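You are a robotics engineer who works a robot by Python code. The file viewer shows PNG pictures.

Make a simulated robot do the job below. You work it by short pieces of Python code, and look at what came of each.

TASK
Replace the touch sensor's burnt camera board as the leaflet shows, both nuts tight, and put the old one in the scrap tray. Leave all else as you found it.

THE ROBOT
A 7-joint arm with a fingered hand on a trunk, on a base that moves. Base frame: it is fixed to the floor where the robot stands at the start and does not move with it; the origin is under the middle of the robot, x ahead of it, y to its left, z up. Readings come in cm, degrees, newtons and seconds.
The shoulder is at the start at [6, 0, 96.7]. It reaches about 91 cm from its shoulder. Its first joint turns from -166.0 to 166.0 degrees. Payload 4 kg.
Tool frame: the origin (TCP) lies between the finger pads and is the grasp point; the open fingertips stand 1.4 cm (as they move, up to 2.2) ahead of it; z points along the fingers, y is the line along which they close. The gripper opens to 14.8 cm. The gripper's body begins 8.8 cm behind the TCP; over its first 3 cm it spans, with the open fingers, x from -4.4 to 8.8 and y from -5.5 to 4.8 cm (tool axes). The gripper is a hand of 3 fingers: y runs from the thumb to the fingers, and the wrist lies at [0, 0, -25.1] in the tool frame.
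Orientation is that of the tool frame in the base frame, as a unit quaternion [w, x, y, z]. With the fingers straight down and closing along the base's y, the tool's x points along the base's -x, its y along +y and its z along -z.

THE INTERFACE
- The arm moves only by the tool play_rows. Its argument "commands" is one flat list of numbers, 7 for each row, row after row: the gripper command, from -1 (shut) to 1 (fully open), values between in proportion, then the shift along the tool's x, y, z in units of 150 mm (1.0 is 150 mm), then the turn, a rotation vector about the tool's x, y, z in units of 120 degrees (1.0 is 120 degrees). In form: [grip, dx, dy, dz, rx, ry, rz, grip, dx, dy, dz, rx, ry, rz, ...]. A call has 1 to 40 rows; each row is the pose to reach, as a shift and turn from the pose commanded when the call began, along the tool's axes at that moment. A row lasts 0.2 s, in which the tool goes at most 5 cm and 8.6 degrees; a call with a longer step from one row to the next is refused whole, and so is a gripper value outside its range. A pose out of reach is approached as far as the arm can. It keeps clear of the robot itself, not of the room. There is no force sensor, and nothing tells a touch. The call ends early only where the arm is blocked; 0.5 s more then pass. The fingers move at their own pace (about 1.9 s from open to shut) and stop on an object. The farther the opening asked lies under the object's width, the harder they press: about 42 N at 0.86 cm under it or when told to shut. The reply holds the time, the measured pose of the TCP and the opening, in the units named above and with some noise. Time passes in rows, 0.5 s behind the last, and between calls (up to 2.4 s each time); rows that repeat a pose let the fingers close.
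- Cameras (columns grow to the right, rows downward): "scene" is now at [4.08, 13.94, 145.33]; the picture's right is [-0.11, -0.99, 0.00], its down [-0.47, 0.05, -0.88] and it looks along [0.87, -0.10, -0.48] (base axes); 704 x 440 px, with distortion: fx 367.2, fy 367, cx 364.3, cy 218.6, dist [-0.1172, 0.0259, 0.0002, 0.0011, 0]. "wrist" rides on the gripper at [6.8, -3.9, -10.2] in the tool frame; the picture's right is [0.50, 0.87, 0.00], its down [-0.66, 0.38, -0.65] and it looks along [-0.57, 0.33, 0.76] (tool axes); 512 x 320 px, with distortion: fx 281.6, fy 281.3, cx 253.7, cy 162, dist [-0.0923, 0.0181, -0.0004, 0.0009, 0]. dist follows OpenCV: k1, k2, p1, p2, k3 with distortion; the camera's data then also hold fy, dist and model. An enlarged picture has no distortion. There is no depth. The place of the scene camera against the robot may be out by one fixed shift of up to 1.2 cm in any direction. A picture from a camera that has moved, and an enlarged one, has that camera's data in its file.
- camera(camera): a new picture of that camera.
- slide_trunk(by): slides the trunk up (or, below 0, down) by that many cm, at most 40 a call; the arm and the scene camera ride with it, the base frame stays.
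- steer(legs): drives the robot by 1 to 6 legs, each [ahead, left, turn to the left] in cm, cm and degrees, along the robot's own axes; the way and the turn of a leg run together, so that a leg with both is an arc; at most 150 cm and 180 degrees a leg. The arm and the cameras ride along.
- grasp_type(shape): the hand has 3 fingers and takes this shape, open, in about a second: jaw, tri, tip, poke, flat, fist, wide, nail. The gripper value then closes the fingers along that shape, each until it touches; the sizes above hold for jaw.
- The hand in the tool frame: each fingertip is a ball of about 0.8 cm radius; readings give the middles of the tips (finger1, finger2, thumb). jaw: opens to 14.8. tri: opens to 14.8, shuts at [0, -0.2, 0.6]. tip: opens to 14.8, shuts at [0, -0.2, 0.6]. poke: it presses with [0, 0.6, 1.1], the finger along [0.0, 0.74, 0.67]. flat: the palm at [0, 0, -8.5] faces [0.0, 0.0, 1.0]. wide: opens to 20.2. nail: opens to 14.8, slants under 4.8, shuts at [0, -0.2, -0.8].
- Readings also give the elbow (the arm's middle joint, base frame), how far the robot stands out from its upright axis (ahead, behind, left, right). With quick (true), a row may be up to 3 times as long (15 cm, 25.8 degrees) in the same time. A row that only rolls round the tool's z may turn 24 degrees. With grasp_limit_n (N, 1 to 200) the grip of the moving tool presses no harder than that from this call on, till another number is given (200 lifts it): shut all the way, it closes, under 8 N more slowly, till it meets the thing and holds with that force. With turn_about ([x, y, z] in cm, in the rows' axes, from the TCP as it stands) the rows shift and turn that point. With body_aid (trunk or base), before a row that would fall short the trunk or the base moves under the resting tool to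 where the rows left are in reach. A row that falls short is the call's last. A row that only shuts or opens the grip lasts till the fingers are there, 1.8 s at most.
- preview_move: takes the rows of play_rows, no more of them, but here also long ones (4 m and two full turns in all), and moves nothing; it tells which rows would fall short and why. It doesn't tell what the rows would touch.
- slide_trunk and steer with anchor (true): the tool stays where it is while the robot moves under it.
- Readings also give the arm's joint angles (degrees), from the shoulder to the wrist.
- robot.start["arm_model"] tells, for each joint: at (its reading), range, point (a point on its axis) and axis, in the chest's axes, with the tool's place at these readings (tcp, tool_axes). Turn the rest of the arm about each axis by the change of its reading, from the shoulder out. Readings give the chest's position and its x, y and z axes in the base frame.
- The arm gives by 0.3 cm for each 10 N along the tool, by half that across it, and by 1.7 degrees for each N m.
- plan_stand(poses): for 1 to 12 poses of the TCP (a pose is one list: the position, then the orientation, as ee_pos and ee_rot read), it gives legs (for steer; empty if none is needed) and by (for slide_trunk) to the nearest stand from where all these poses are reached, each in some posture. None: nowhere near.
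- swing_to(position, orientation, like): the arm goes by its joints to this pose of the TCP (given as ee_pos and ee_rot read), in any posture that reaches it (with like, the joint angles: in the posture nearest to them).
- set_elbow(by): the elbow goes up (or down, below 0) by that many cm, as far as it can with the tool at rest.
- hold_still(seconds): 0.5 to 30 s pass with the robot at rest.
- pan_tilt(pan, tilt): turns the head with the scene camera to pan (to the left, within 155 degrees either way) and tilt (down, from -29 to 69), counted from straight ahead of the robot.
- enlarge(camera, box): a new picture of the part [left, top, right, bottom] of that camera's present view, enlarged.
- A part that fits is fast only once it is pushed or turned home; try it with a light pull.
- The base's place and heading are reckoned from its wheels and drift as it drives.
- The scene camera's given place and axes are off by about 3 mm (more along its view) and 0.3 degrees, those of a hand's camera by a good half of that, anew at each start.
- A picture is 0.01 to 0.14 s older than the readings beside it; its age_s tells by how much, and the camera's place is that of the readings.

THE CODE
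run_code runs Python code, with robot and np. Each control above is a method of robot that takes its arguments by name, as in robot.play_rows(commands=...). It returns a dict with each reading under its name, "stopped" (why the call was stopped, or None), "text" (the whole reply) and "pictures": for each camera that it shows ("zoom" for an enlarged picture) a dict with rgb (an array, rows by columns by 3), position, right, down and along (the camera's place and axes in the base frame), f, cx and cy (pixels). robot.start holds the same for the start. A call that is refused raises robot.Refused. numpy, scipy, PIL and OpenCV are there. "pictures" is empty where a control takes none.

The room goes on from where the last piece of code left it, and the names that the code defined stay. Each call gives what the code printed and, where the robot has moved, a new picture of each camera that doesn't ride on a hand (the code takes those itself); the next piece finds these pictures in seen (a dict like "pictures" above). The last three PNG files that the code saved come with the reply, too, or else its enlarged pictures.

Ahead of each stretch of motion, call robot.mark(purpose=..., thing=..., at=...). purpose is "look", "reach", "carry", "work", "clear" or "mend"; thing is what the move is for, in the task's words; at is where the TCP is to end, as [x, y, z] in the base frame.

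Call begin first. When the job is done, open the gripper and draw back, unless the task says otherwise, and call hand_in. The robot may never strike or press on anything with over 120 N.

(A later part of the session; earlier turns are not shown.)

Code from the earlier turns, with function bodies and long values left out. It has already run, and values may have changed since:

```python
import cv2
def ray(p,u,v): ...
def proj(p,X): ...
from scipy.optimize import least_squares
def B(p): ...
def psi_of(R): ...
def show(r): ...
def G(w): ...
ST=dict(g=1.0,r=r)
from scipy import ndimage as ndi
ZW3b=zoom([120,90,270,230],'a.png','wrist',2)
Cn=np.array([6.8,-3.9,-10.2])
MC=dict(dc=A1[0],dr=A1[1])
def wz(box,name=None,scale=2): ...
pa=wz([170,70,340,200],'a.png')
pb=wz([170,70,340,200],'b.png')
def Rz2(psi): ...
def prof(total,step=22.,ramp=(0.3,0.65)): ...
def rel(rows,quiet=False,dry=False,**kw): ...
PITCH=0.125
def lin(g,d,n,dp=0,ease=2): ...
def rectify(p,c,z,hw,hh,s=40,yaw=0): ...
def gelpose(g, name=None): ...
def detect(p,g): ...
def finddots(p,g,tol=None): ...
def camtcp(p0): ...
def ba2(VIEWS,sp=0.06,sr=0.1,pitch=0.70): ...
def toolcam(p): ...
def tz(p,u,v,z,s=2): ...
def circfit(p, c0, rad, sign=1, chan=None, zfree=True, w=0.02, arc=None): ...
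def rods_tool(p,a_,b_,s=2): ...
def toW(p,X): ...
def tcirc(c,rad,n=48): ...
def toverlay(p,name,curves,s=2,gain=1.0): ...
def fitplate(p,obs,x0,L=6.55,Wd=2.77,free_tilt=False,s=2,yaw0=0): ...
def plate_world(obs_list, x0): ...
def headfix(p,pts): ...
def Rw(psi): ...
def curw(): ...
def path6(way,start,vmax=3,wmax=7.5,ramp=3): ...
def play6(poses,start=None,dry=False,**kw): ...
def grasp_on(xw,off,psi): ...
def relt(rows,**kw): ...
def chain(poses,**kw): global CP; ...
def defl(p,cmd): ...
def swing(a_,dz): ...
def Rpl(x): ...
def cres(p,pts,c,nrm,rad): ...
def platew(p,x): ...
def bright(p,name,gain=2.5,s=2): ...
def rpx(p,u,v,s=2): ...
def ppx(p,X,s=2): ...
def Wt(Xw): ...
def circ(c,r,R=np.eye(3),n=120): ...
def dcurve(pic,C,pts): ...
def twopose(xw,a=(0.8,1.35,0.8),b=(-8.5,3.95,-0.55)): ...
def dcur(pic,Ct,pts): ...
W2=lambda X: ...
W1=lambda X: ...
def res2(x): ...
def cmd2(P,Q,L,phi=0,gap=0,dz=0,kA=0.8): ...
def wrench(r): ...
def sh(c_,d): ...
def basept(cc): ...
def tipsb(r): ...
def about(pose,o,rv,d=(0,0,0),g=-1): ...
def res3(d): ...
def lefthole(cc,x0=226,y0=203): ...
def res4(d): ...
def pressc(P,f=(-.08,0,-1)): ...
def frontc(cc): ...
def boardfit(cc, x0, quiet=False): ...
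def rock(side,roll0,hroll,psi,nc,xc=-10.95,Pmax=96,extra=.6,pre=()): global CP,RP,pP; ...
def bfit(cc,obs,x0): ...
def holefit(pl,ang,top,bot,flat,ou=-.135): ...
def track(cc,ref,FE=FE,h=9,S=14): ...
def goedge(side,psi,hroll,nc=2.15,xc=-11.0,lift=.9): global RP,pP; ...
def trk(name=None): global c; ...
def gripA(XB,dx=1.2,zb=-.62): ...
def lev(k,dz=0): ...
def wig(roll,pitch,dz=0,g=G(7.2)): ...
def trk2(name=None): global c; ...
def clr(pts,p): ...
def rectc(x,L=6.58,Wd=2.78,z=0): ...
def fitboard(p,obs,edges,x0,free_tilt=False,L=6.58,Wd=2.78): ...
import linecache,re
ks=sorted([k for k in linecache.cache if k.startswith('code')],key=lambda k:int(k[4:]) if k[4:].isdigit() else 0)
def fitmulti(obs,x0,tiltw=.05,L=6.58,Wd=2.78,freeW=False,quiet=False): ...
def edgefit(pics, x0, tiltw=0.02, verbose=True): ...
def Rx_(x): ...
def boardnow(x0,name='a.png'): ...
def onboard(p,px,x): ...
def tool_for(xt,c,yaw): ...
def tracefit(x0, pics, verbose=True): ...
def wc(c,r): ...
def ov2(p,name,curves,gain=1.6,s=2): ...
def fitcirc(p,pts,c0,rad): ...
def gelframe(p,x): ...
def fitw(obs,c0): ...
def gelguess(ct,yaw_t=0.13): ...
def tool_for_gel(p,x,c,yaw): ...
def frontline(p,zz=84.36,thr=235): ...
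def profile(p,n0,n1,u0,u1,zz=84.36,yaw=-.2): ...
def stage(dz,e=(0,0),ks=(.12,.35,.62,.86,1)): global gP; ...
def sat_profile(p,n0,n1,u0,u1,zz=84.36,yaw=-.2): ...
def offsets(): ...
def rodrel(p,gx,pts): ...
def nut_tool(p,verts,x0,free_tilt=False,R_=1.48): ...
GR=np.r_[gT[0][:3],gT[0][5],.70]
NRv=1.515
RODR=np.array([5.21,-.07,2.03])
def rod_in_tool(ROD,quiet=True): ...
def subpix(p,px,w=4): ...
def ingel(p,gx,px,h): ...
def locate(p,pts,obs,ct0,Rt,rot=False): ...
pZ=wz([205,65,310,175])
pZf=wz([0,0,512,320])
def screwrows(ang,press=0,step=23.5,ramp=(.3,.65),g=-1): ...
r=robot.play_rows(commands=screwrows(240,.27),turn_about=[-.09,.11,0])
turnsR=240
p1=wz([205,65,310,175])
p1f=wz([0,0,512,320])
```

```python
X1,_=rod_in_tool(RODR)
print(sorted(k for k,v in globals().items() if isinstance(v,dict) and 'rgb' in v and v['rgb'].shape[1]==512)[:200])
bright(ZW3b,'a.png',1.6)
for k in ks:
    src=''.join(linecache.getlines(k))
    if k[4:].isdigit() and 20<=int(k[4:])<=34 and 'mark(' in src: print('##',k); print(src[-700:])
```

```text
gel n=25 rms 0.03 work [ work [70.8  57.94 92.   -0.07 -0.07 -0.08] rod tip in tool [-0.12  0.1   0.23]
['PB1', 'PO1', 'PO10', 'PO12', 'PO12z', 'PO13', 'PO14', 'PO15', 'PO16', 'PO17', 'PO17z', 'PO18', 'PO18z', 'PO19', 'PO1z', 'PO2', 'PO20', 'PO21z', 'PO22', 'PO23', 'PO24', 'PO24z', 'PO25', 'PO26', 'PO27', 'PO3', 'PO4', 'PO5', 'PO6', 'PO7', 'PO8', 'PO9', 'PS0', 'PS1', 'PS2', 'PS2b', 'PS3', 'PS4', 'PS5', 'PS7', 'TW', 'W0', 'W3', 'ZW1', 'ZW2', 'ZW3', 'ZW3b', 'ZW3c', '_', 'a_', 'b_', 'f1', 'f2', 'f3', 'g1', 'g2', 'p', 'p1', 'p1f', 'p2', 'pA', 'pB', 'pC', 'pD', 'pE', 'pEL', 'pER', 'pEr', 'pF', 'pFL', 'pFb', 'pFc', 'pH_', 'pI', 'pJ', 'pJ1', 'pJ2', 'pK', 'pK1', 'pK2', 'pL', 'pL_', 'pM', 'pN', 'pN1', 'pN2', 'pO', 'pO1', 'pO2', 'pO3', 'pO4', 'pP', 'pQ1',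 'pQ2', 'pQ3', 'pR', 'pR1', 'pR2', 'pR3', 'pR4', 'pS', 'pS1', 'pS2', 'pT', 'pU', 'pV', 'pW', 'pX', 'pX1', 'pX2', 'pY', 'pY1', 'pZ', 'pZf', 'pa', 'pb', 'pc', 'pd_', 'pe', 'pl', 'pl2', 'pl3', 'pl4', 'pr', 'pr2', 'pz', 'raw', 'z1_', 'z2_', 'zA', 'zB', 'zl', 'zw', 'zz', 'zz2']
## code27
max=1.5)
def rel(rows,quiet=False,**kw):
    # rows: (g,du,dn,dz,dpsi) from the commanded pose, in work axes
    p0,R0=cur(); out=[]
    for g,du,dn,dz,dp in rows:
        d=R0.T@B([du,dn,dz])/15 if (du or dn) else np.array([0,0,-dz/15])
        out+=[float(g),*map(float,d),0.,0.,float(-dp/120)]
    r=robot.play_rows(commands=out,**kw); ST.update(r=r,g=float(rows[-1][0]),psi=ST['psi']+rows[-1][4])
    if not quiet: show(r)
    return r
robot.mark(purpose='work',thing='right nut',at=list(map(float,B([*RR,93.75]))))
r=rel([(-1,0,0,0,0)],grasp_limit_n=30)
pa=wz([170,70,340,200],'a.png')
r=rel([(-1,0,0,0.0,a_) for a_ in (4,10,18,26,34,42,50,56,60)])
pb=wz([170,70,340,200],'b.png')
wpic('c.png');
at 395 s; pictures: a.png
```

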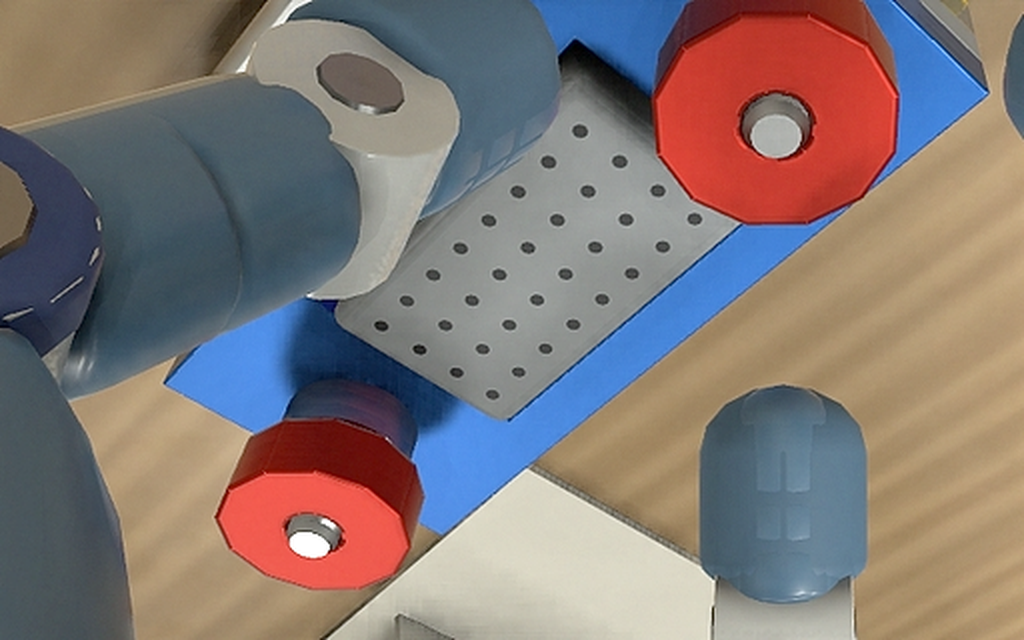

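```python
def protr(p,verts,tip,x0):
    x=nut_tool(p,verts,x0,R_=NRv); o,d=ray(toolcam(p),(tip[0]+.5)/2-.5,(tip[1]+.5)/2-.5); t=np.dot(x[:2]-o[:2],d[:2])/np.dot(d[:2],d[:2]); Y=o+t*d
    print('  protrusion %.3f side'%(x[2]-Y[2]),(Y[:2]-x[:2]).round(2)); return x[2]-Y[2]
protr(ZW3b,[(654,96),(662,153),(694,199),(748,223),(807,224),(858,203),(890,160),(899,104),(806,14),(742,13)],(777,135),[0,0,2])
protr(ZW3b,[(217,519),(232,549),(268,575),(316,589),(361,588),(395,572),(409,546),(311,471),(265,473),(231,490)],(311,544),[-9,-5,2])
protr(p1,[(445,324),(549,323),(678,511),(626,575),(371,577),(321,517)],(498,462),[0,0,0])
def auto_protr(name=None,box=(225,112,287,172)):
    p=wz(list(box)); a=p['rgb'].astype(float)+6; red=ndi.gaussian_filter((a[...,0]-a[...,1:].max(2))/a[...,0],.8)
    if name: bright(p,name,1.6)
    return p
p2_=auto_protr('a.png')
```

```text
nut [-0.38  0.13  2.98 15.49 -0.01 -0.  ] rms 2.67
  protrusion 0.177 side [0.01 0.01]
nut [-11.05  -2.77   3.17  28.75  -0.     0.01] rms 9.19
  protrusion 0.205 side [0.02 0.26]
nut [-0.19  0.16  0.12 14.25  0.    0.  ] rms 1.09
  protrusion -0.200 side [-0. -0.]
at 395 s; pictures: a.png
```

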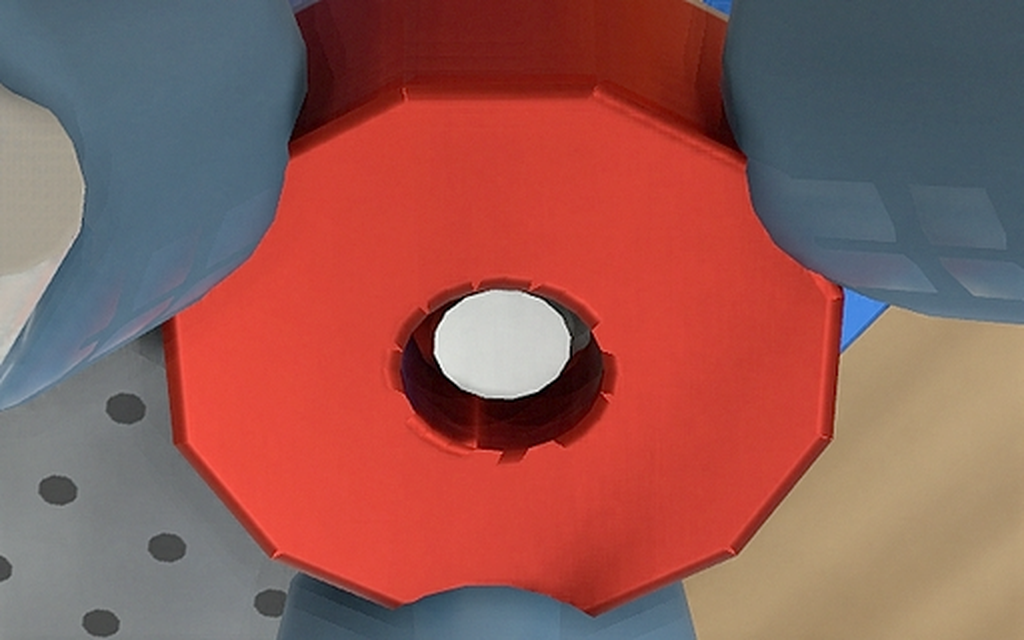

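```python
def cycle(ang=330,back=330,corr=(0,0,0),lim=14,w=3.7,step=23.5,ramp=(.3,.65),dry=False):
    e=np.array(corr,float); rows=[(G(w),0,0,0,0)]
    pr_=prof(back,23.5)
    for a_ in pr_: rows.append((G(w),*(e*min(1,a_/60)),a_))
    rows.append((-1,*e,back))
    for a_ in prof(ang,step,ramp): rows.append((-1,e[0],e[1],e[2]-PITCH*a_/360,back-a_))
    return rel(rows,dry=dry) if dry else rel(rows,grasp_limit_n=lim)
def tipfit(p,c0,rad=.3):
    # flat rod tip: strongest circular edge near c0 (tool frame), sideways and in height along the nut's axis
    g=ndi.gaussian_filter(np.log(p['rgb'].astype(float)[...,1]+10),.8); q=toolcam(p); u_=circ(np.zeros(3),1,n=49)[:-1]
    def sc(c):
        a=proj(q,c+u_*(rad-.025)); b=proj(q,c+u_*(rad+.025))
        return np.minimum(np.abs(ndi.map_coordinates(g,a.T[::-1],order=1)-ndi.map_coordinates(g,b.T[::-1],order=1)),.35).mean()-np.std(ndi.map_coordinates(g,proj(q,np.r_[c+u_*.27,c+u_*.15]).T[::-1],order=1))
    c=np.array(c0,float)
    for st,n in((.03,9),(.006,5)): c=max([c+st*np.array([i,j,0]) for i in range(-n,n+1) for j in range(-n,n+1)],key=sc)
    return c
def polyfit_nut(p,x0,R_=1.5):
    # far-side outline of the red top face against whatever lies behind it
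    a=p['rgb'].astype(float)+6; red=ndi.gaussian_filter((a[...,0]-a[...,1:].max(2))/a[...,0],.7); q=toolcam(p); m=ndi.binary_fill_holes(red>.35)
    cs=max(cv2.findContours(cv2.resize(ndi.gaussian_filter(m.astype(float),.7),None,fx=2,fy=2).__gt__(.5).astype(np.uint8),cv2.RETR_EXTERNAL,cv2.CHAIN_APPROX_NONE)[0],key=len)[::2,0].astype(float)
    def poly(x): th=np.radians(x[3]+30*np.arange(13)); return np.c_[R_*np.cos(th),R_*np.sin(th),0*th]+x[:3]
    c=ppx(p,np.array(x0[:3]))[0]; cs=cs[cs[:,1]>c[1]-10]
    best=None
    for ph in (x0[3],x0[3]+10,x0[3]-10):
        def f(x):
            P=ppx(p,poly(x)); A=P[:-1];D=P[1:]-A; N=np.c_[D[:,1],-D[:,0]]/np.linalg.norm(D,axis=1)[:,None]; N*=np.sign(((A-P[:-1].mean(0))*N).sum(1))[:,None]
            d=(cs@N.T-(A*N).sum(1)).max(1); return np.where(d>0,d,np.maximum(d,-3))
        s=least_squares(f,np.r_[x0[:3],ph],x_scale=[.1,.1,.1,5],loss='soft_l1')
        if best is None or s.cost<best.cost: best=s
    return best.x
def nutstate(name='a.png',x0=(-.1,.1,.05,14)):
    p=wz([218,108,292,178]); x=polyfit_nut(p,x0); t=tipfit(p,x[:3]); o=Cn+MC['dc']; d=t-o; k=np.dot(x[:2]-o[:2],d[:2])/np.dot(d[:2],d[:2]); Y=o+k*d
    th=np.radians(x[3]+30*np.arange(13))
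    if name: toverlay(p,name,[np.c_[1.5*np.cos(th),1.5*np.sin(th),0*th]+x[:3],circ(t,.3)],gain=1.5)
    print('nut',x[:3].round(2),'phase in hand %.1f'%(x[3]%30),'protrusion %.3f'%(x[2]-Y[2]),'side',(Y[:2]-x[:2]).round(2)); return x,x[2]-Y[2]
nutstate(None)
e=Rz2(6.0)@X1[:2]
r=cycle(330,330,(*e,-.04)); turnsR+=330
xs_,h=nutstate(); X1,_=rod_in_tool(RODR)
```

```text
nut [-0.1   0.11 -0.01] phase in hand 14.7 protrusion -0.188 side [-0. -0.]
t 404.1 tcp [75.92 58.04 94.03] psi 5.93 tilt [-0.06  0.09] w 2.43 q [11.3, 47.3, -14.7, 77.6, 13.1, 56.6, 145.7] tips [[1.74, 0.82, 0.59], [-1.73, 0.95, 0.58], [0.02, -1.87, 0.61]] chestz 113.55  
nut [ 0.01  0.05 -0.16] phase in hand 10.1 protrusion -0.057 side [-0.01 -0.01]
gel n=26 rms 0.03 work [ work [70.69 58.07 92.02 -0.11 -0.06 -0.16] rod tip in tool [-0.03  0.04 -0.02]
at 404 s; pictures: scene, a.png
```

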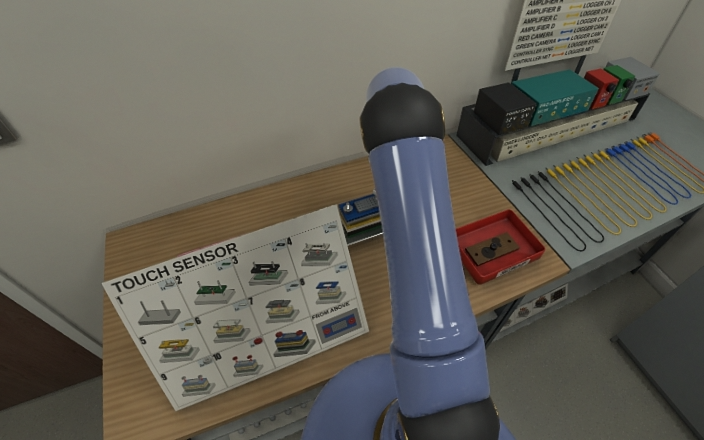

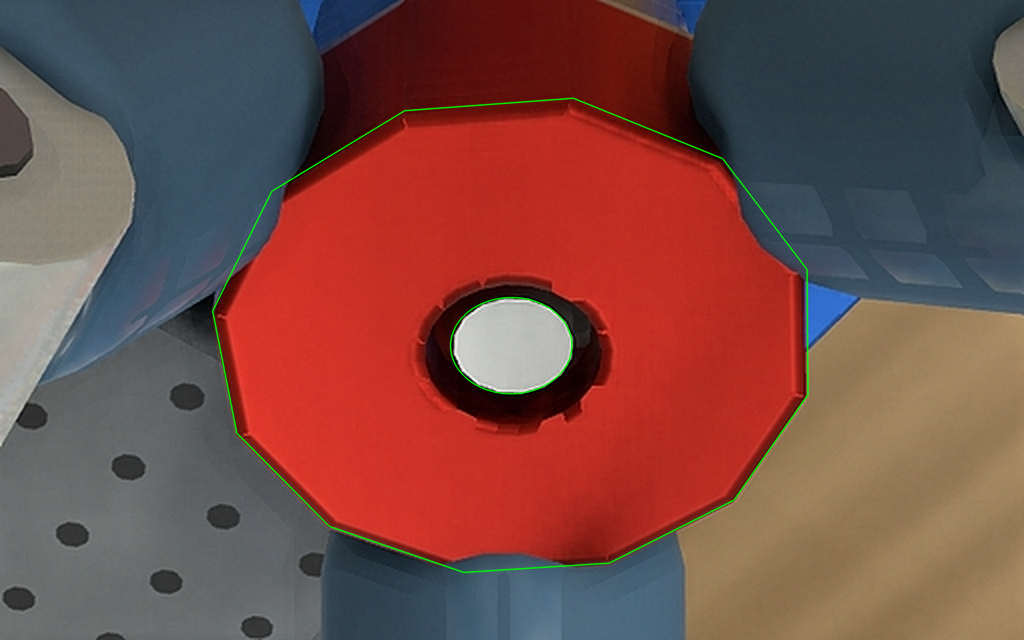

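```python
e=Rz2(6.0)@X1[:2]
r=cycle(330,330,(*e,.1)); turnsR+=330
xs_,h=nutstate(); X1,_=rod_in_tool(RODR)
```

```text
t 413.6 tcp [75.99 57.95 94.02] psi 6.28 tilt [-0.13  0.19] w 2.28 q [10.6, 47.5, -15.7, 77.7, 13.9, 56.5, 145.1] tips [[1.74, 0.94, 0.65], [-1.64, 1.08, 0.46], [0.02, -1.87, 0.61]] chestz 113.78  
nut [ 0.13  0.07 -0.09] phase in hand 8.0 protrusion 0.051 side [-0.01 -0.01]
gel n=25 rms 0.03 work [ work [70.87 57.96 92.05 -0.02  0.05 -0.03] rod tip in tool [ 0.09  0.07 -0.06]
at 414 s; pictures: scene, a.png
```

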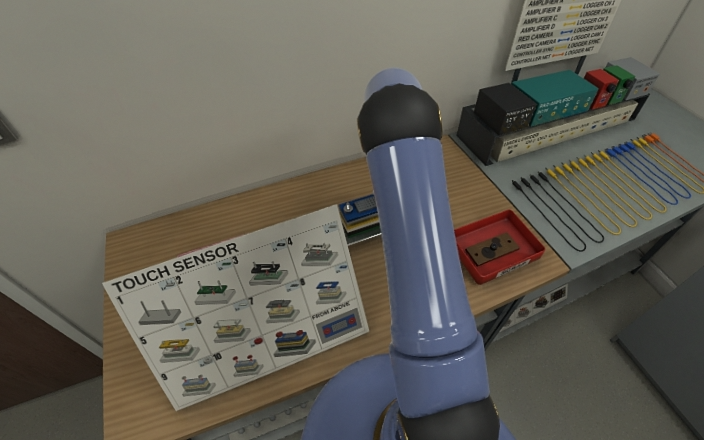

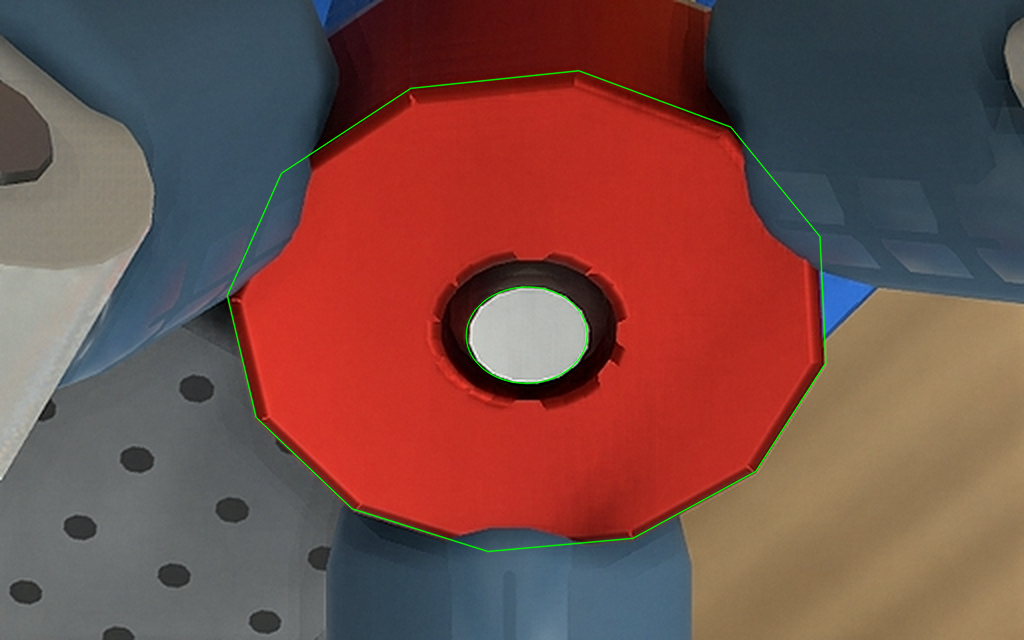

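```python
def nutstate_p(p,name,x0=(0,0,.1,14)):
    x=polyfit_nut(p,x0); t=tipfit(p,x[:3]); o=Cn+MC['dc']; d=t-o; k=np.dot(x[:2]-o[:2],d[:2])/np.dot(d[:2],d[:2]); Y=o+k*d
    th=np.radians(x[3]+30*np.arange(13)); toverlay(p,name,[np.c_[1.5*np.cos(th),1.5*np.sin(th),0*th]+x[:3],circ(t,.3)],gain=1.5)
    print('nut',x[:3].round(2),'phase %.1f'%(x[3]%30),'protrusion %.3f'%(x[2]-Y[2]),'side',(Y[:2]-x[:2]).round(2),'psi',psi_of(p['R']) if 'R' in p else None)
nutstate_p(pa,'a.png'); nutstate_p(pb,'b.png')
```

```text
nut [ 0.04  0.15 -0.12] phase 14.4 protrusion 0.225 side [0. 0.] psi 14.288153097034934
nut [ 0.08  0.14 -0.08] phase 11.4 protrusion 0.220 side [0.   0.01] psi 74.31789510032374
at 414 s; pictures: a.png, b.png
```

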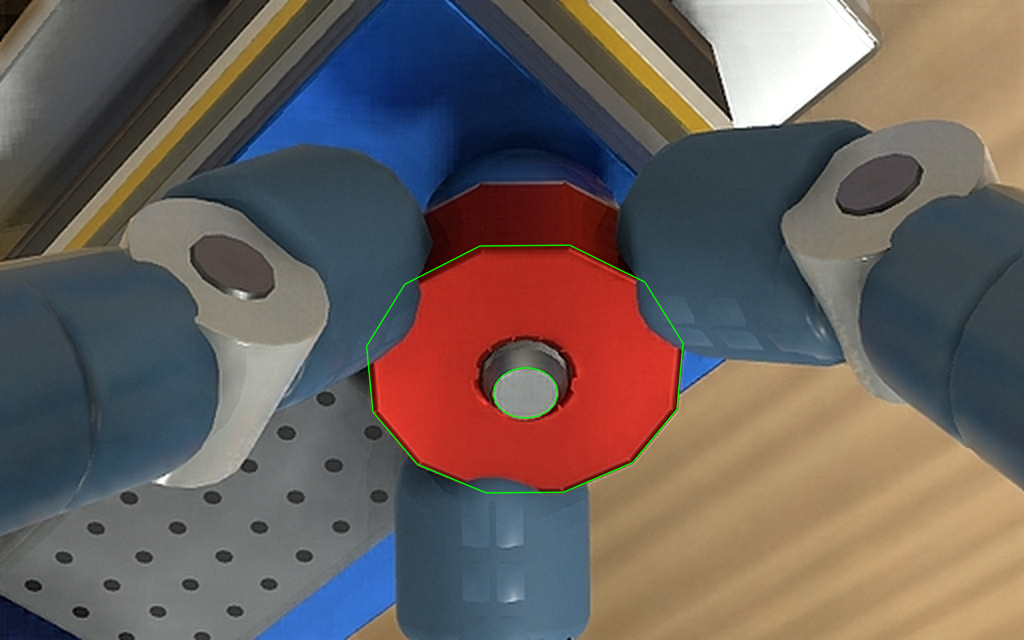

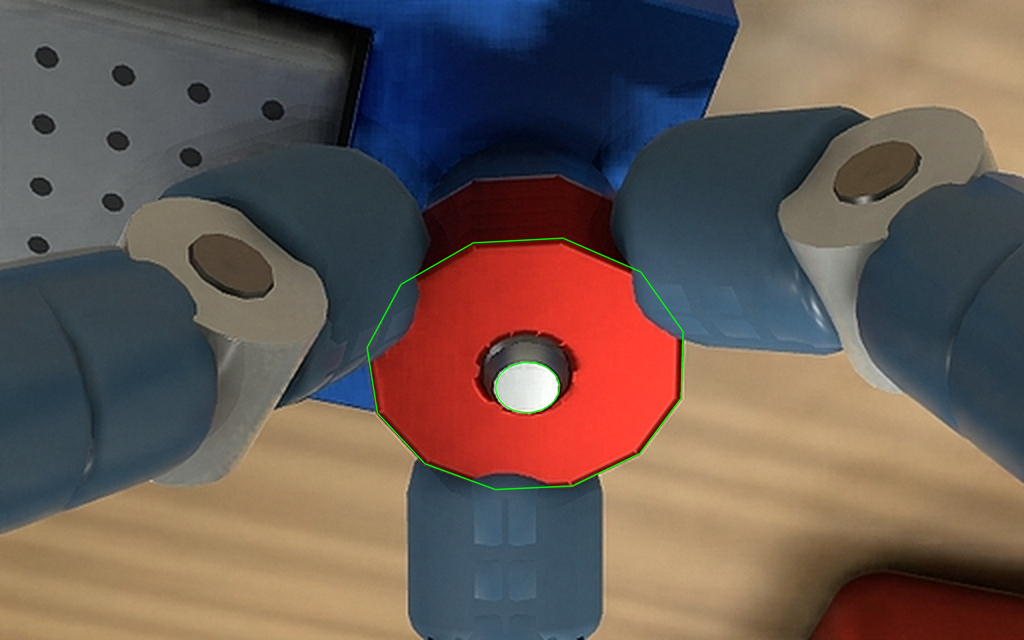

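```python
e=Rz2(6.0)@(X1[:2]-[0,.03])*.7
r=cycle(330,330,(*e,.05)); turnsR+=330
xs_,h=nutstate(); X1,_=rod_in_tool(RODR)
```

```text
t 423.2 tcp [76.02 57.91 93.97] psi 6.13 tilt [-0.13  0.19] w 2.5 q [11.3, 47.2, -14.7, 77.9, 13.1, 56.4, 145.8] tips [[1.66, 0.96, 0.47], [-1.75, 1.07, 0.38], [0.02, -1.87, 0.61]] chestz 113.54  
nut [ 0.01 -0.04 -0.02] phase in hand 7.0 protrusion 0.172 side [-0.01 -0.02]
gel n=27 rms 0.03 work [ work [70.77 58.02 92.05 -0.04  0.09  0.  ] rod tip in tool [-0.03 -0.04 -0.11]
at 423 s; pictures: scene, a.png
```

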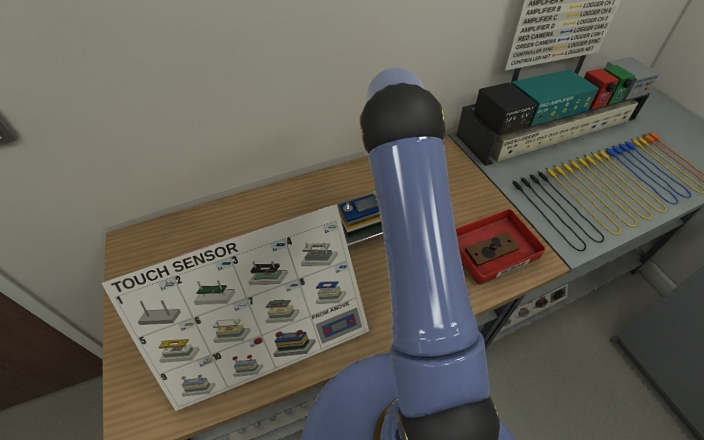

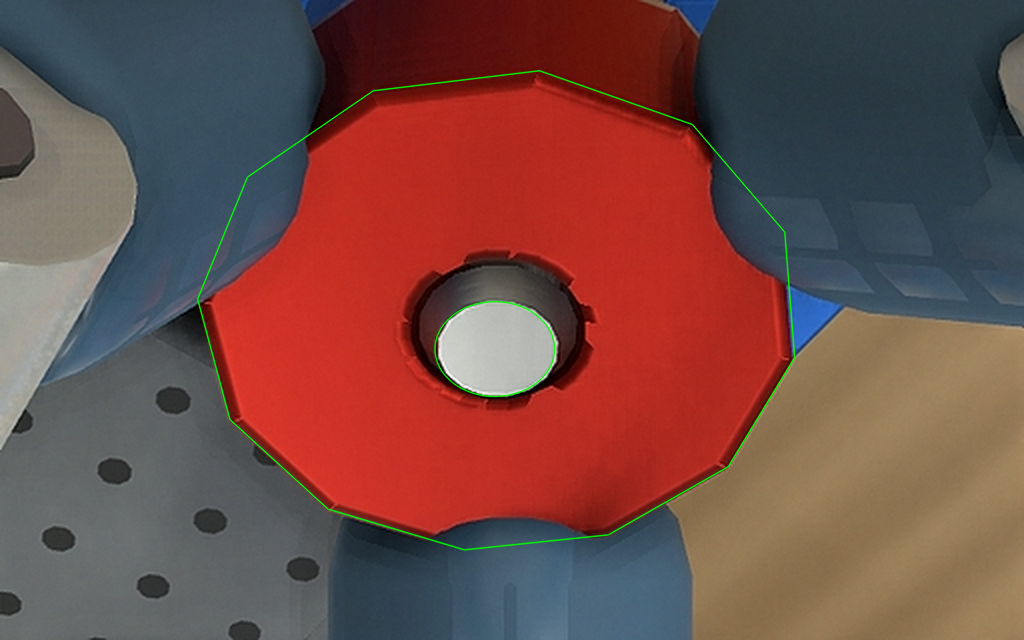

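```python
e=Rz2(6.0)@(X1[:2]-[0,.03])*.7
r=cycle(140,278,(*e,.03),lim=22,step=20); turnsR+=140
xs_,h=nutstate()
def basechk():
    import io,contextlib
    try:
        with contextlib.redirect_stdout(io.StringIO()) as s: g=gelpose(GR)
        print(s.getvalue()[:18],g[0].round(2))
    except Exception as ex: print('no dots')
basechk(); pw=wz([0,0,512,320]); bright(pw,'w.png',1.4)
```

```text
t 430.5 tcp [76.2  57.99 93.82] psi 144.08 tilt [0.33 0.08] w 2.39 q [30.3, 47.6, 16.4, 77.7, -14.8, 56.6, 25.4] tips [[1.7, 0.93, 0.45], [-1.53, 0.99, 0.4], [0.02, -1.87, 0.61]] chestz 113.55  
nut [ 0.03 -0.06  0.  ] phase in hand 10.8 protrusion 0.215 side [-0.01 -0.01]
gel n=16 rms 0.03  [70.91 58.07 91.97 -0.02 -0.09 -0.09]
at 431 s; pictures: scene, a.png, w.png
```

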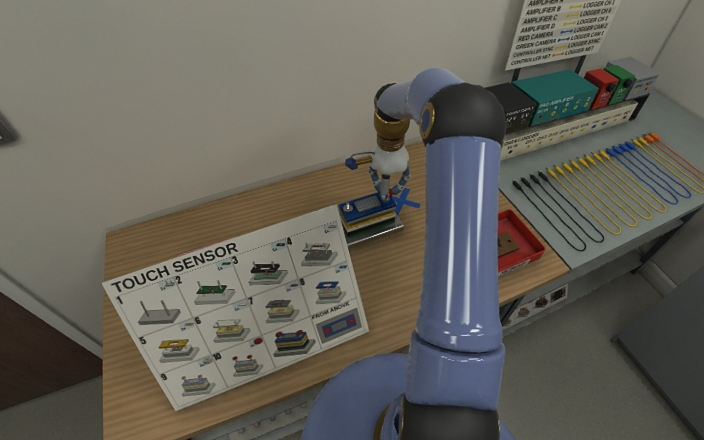

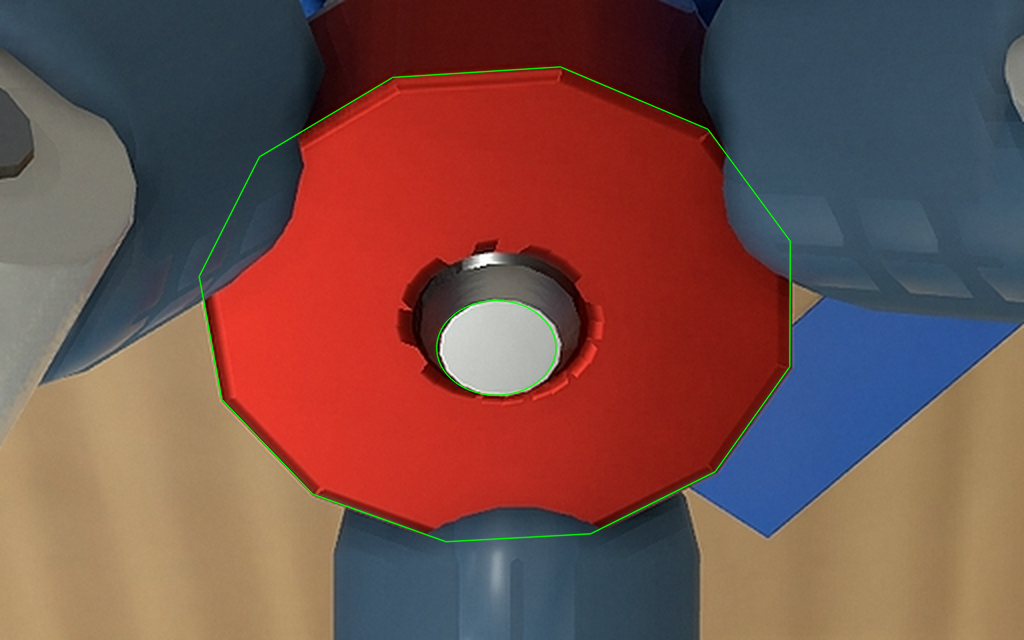

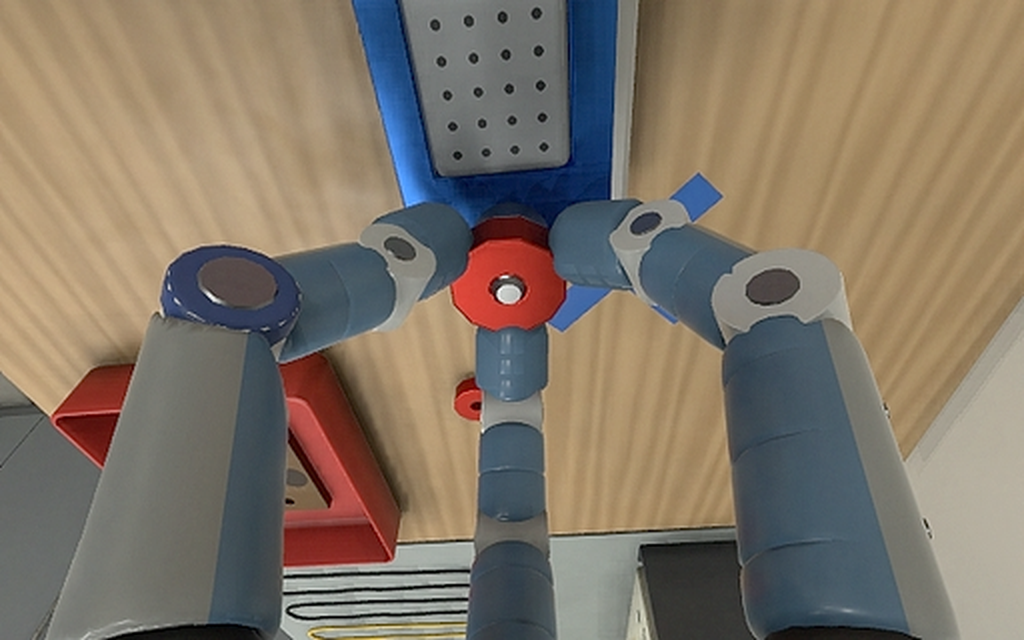

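```python
def gelyaw():
    import io,contextlib
    try:
        with contextlib.redirect_stdout(io.StringIO()) as s: g=gelpose(GR)
        n=int(s.getvalue().split('n=')[1].split()[0]); print('  gel',n,g[0].round(2)); return g[0] if n>=8 else None
    except Exception as ex: print('  no dots'); return None
def nudge(ang,lim=22):
    return rel([(-1,0,0,-PITCH*ang*k/360,-ang*k) for k in (.2,.5,.8,1)],grasp_limit_n=lim)
ph=xs_[3]%30
for i in range(3):
    r=nudge(24); turnsR+=24; xs_,h=nutstate(x0=(0,0,0,ph)); g=gelyaw()
    dph=(xs_[3]-ph+15)%30-15; ph=xs_[3]%30
    if abs(dph)>2.5 or g is None or abs(g[5])>1.2: break
pw=wz([0,0,512,320]); bright(pw,'w.png',1.4)
```

```text
t 431.8 tcp [76.2  57.99 93.8 ] psi 120.13 tilt [ 0.12 -0.23] w 2.36 q [26.7, 47.3, 10.6, 77.2, -9.5, 56.5, 46.0] tips [[1.61, 0.96, 0.58], [-1.65, 0.91, 0.47], [0.02, -1.87, 0.61]] chestz 113.56  
nut [-0.   -0.06 -0.  ] phase in hand 11.5 protrusion 0.233 side [-0.01 -0.02]
  gel 22 [70.92 58.07 91.96  0.04 -0.06 -0.13]
t 433.0 tcp [76.2  57.96 93.79] psi 96.24 tilt [ 0.2  -0.15] w 2.36 q [23.0, 46.9, 4.6, 77.4, -4.3, 56.1, 66.8] tips [[1.61, 0.96, 0.58], [-1.65, 0.91, 0.47], [0.02, -1.87, 0.61]] chestz 113.56  
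nut [ 0.03 -0.07 -0.04] phase in hand 11.0 protrusion 0.214 side [-0.01 -0.01]
  gel 31 [70.91 58.07 91.94  0.   -0.09 -0.23]
t 434.1 tcp [76.17 57.72 93.71] psi 71.95 tilt [-0.03 -0.36] w 2.36 q [20.6, 46.7, 0.5, 77.5, -0.6, 55.9, 88.5] tips [[1.71, 1.02, 0.47], [-1.65, 0.91, 0.47], [0.02, -1.87, 0.61]] chestz 113.55  
nut [ 0.04 -0.07 -0.02] phase in hand 9.9 protrusion 0.237 side [0.01 0.02]
  gel 24 [70.89 57.88 91.89 -0.06  0.01 -0.28]
at 434 s; pictures: scene, a.png, w.png
```

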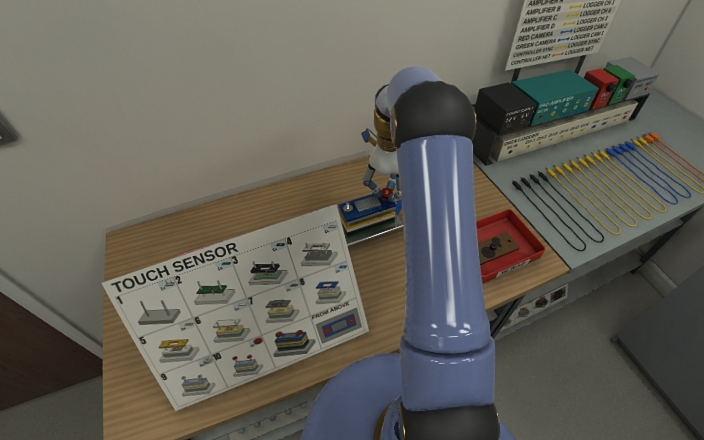

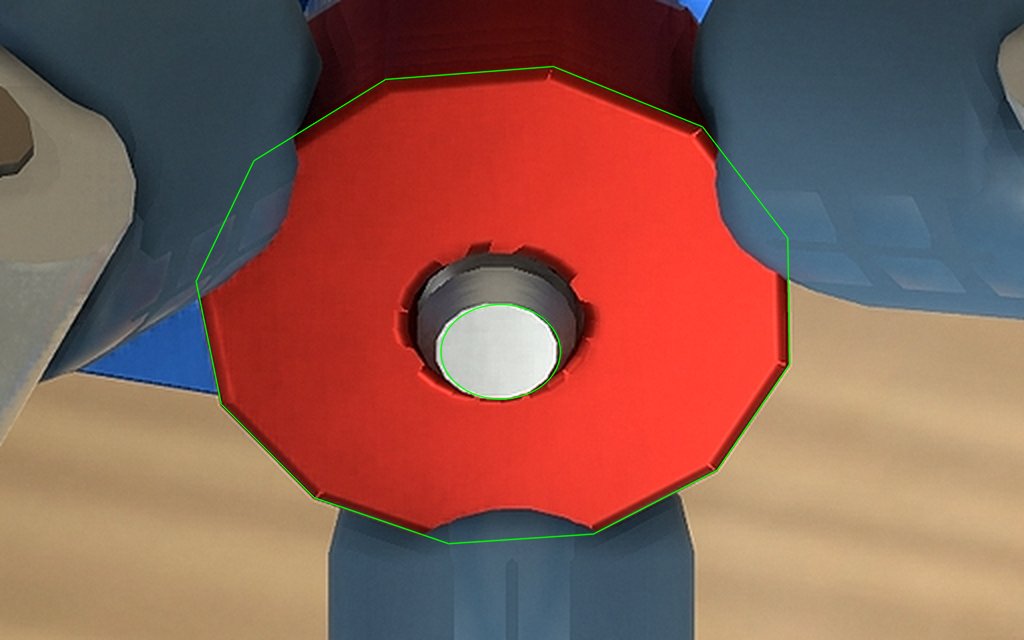

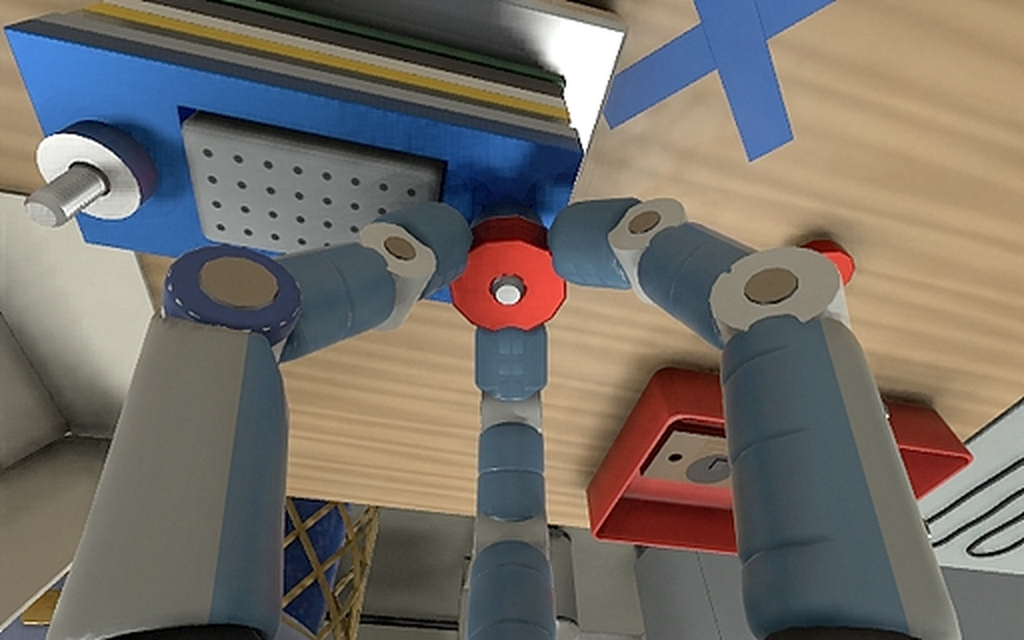

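```python
for i in range(2):
    r=nudge(20); turnsR+=20; xs_,h=nutstate(x0=(0,0,0,ph)); g=gelyaw()
    dph=(xs_[3]-ph+15)%30-15; ph=xs_[3]%30
    if abs(dph)>2.5 or g is None or abs(g[5])>1.2: break
pw=wz([0,0,512,320]); bright(pw,'w.png',1.4)
```

```text
t 435.3 tcp [76.15 57.71 93.71] psi 52.09 tilt [ 0.04 -0.16] w 2.36 q [17.6, 46.8, -4.3, 77.5, 3.8, 56.0, 105.5] tips [[1.71, 1.02, 0.47], [-1.65, 0.91, 0.47], [0.02, -1.87, 0.61]] chestz 113.55  
nut [ 0.02 -0.06 -0.01] phase in hand 10.0 protrusion 0.236 side [0. 0.]
  gel 5 [70.9  57.89 91.89  0.25 -0.16 -0.21]
at 435 s; pictures: scene, a.png, w.png
```

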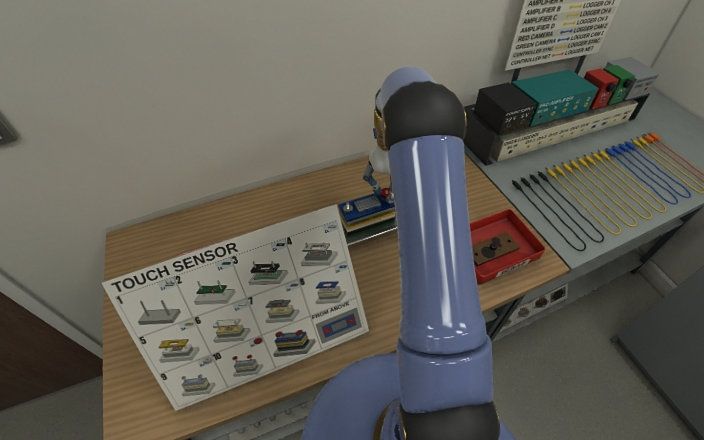

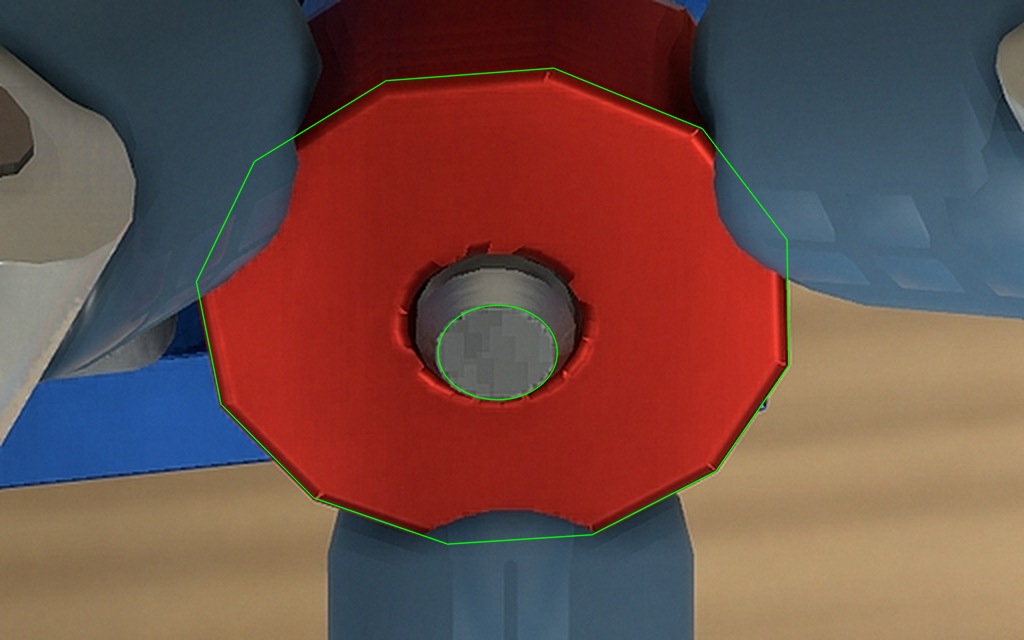

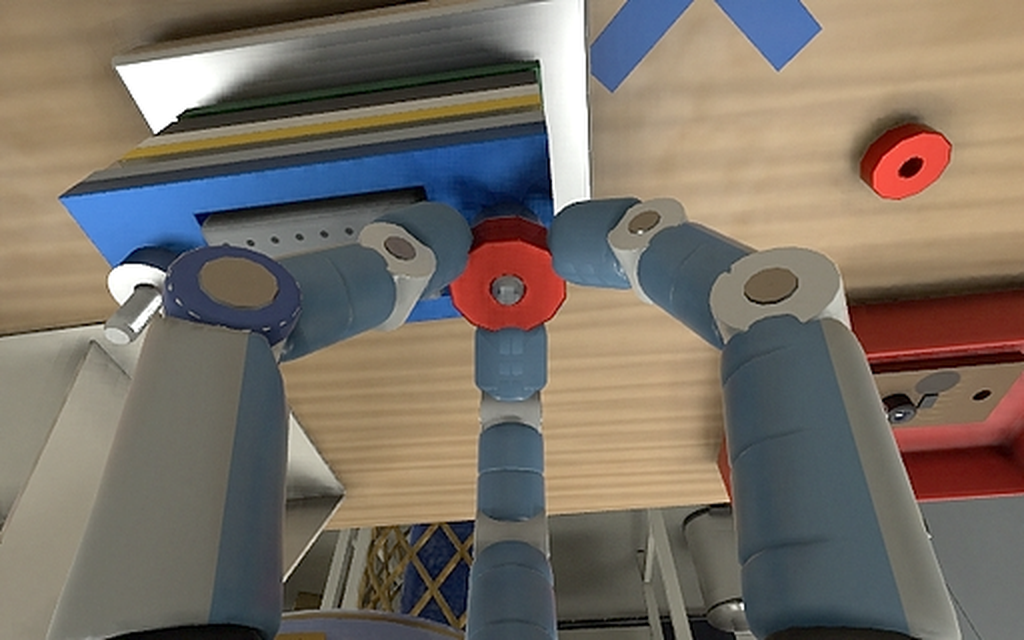

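```python
r=nudge(26); turnsR+=26; xs_,h=nutstate(x0=(0,0,0,ph)); g=gelyaw(); dph=(xs_[3]-ph+15)%30-15; ph=xs_[3]%30
pw=wz([0,0,512,320]); bright(pw,'w.png',1.4)
```

```text
t 436.6 tcp [76.09 57.73 93.79] psi 26.17 tilt [-0.24 -0.08] w 2.35 q [13.7, 47.1, -10.7, 77.7, 9.5, 56.1, 127.9] tips [[1.65, 0.85, 0.47], [-1.52, 0.92, 0.47], [0.02, -1.87, 0.61]] chestz 113.55  
nut [ 0.11 -0.09 -0.07] phase in hand 8.5 protrusion 0.255 side [0.01 0.01]
  gel 13 [70.91 57.92 92.   -0.2   0.08 -0.1 ]
at 437 s; pictures: scene, a.png, w.png
```

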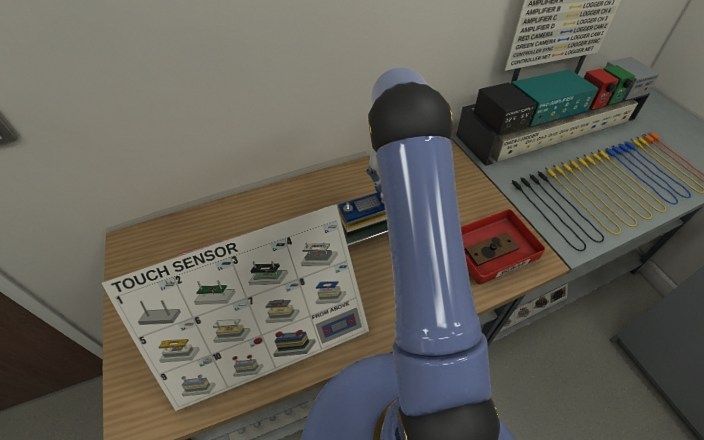

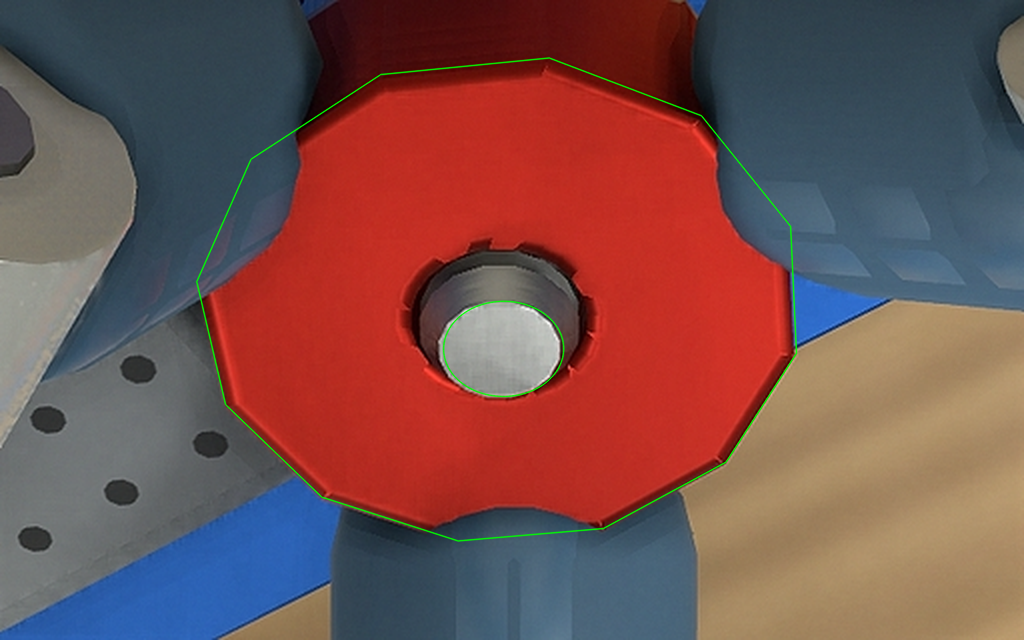

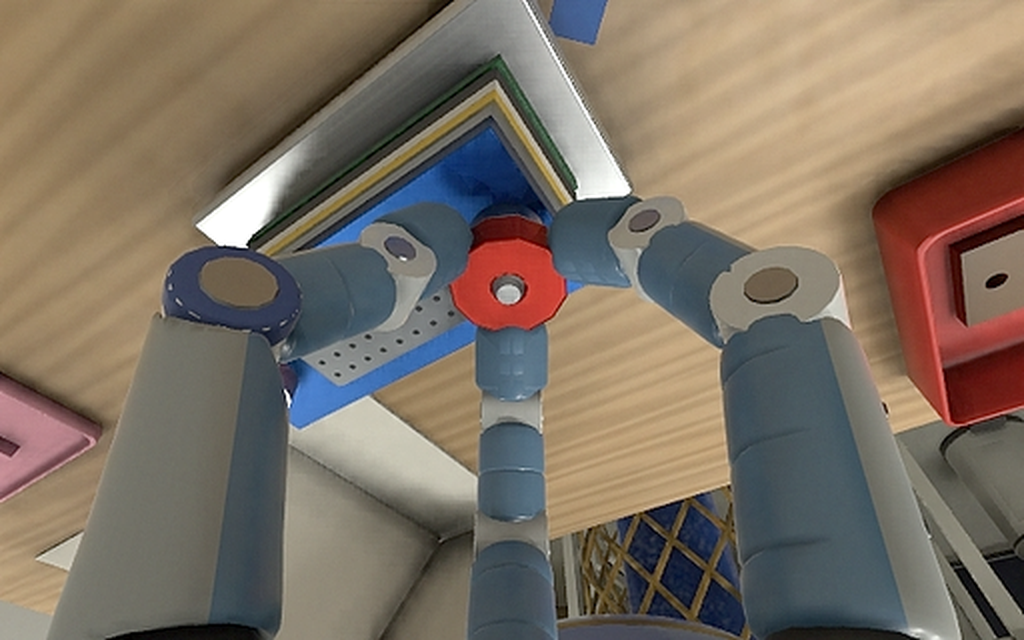

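```python
print(ST['r']["joints allow a turn about the tool's z of"])
for i in range(2):
    r=nudge(22); turnsR+=22; xs_,h=nutstate(x0=(0,0,0,ph)); g=gelyaw()
    dph=(xs_[3]-ph+15)%30-15; ph=xs_[3]%30
    if abs(dph)>2.5 or g is None or abs(g[5])>1.2: break
pw=wz([0,0,512,320]); bright(pw,'w.png',1.4)
```

```text
[70.0, -340.0]
t 437.7 tcp [76.04 57.71 93.8 ] psi 4.18 tilt [-0.22  0.13] w 2.36 q [10.5, 47.5, -16.0, 78.0, 14.3, 56.5, 146.8] tips [[1.65, 0.85, 0.47], [-1.52, 0.92, 0.47], [0.02, -1.87, 0.61]] chestz 113.55  
nut [ 0.13 -0.12 -0.06] phase in hand 6.7 protrusion 0.270 side [-0.01 -0.02]
  gel 26 [70.9  57.91 91.98 -0.07  0.16 -0.27]
t 438.8 tcp [75.94 57.7  93.82] psi 342.49 tilt [0.17 0.19] w 2.41 q [8.3, 47.9, -19.3, 78.2, 17.0, 56.5, 166.9] tips [[1.65, 0.85, 0.47], [-1.52, 0.92, 0.47], [0.02, -1.87, 0.61]] chestz 113.54  
nut [ 0.11 -0.11 -0.03] phase in hand 5.9 protrusion 0.265 side [-0.   -0.01]
  gel 17 [70.87 57.86 92.02 -0.03  0.13 -0.18]
at 439 s; pictures: scene, a.png, w.png
```

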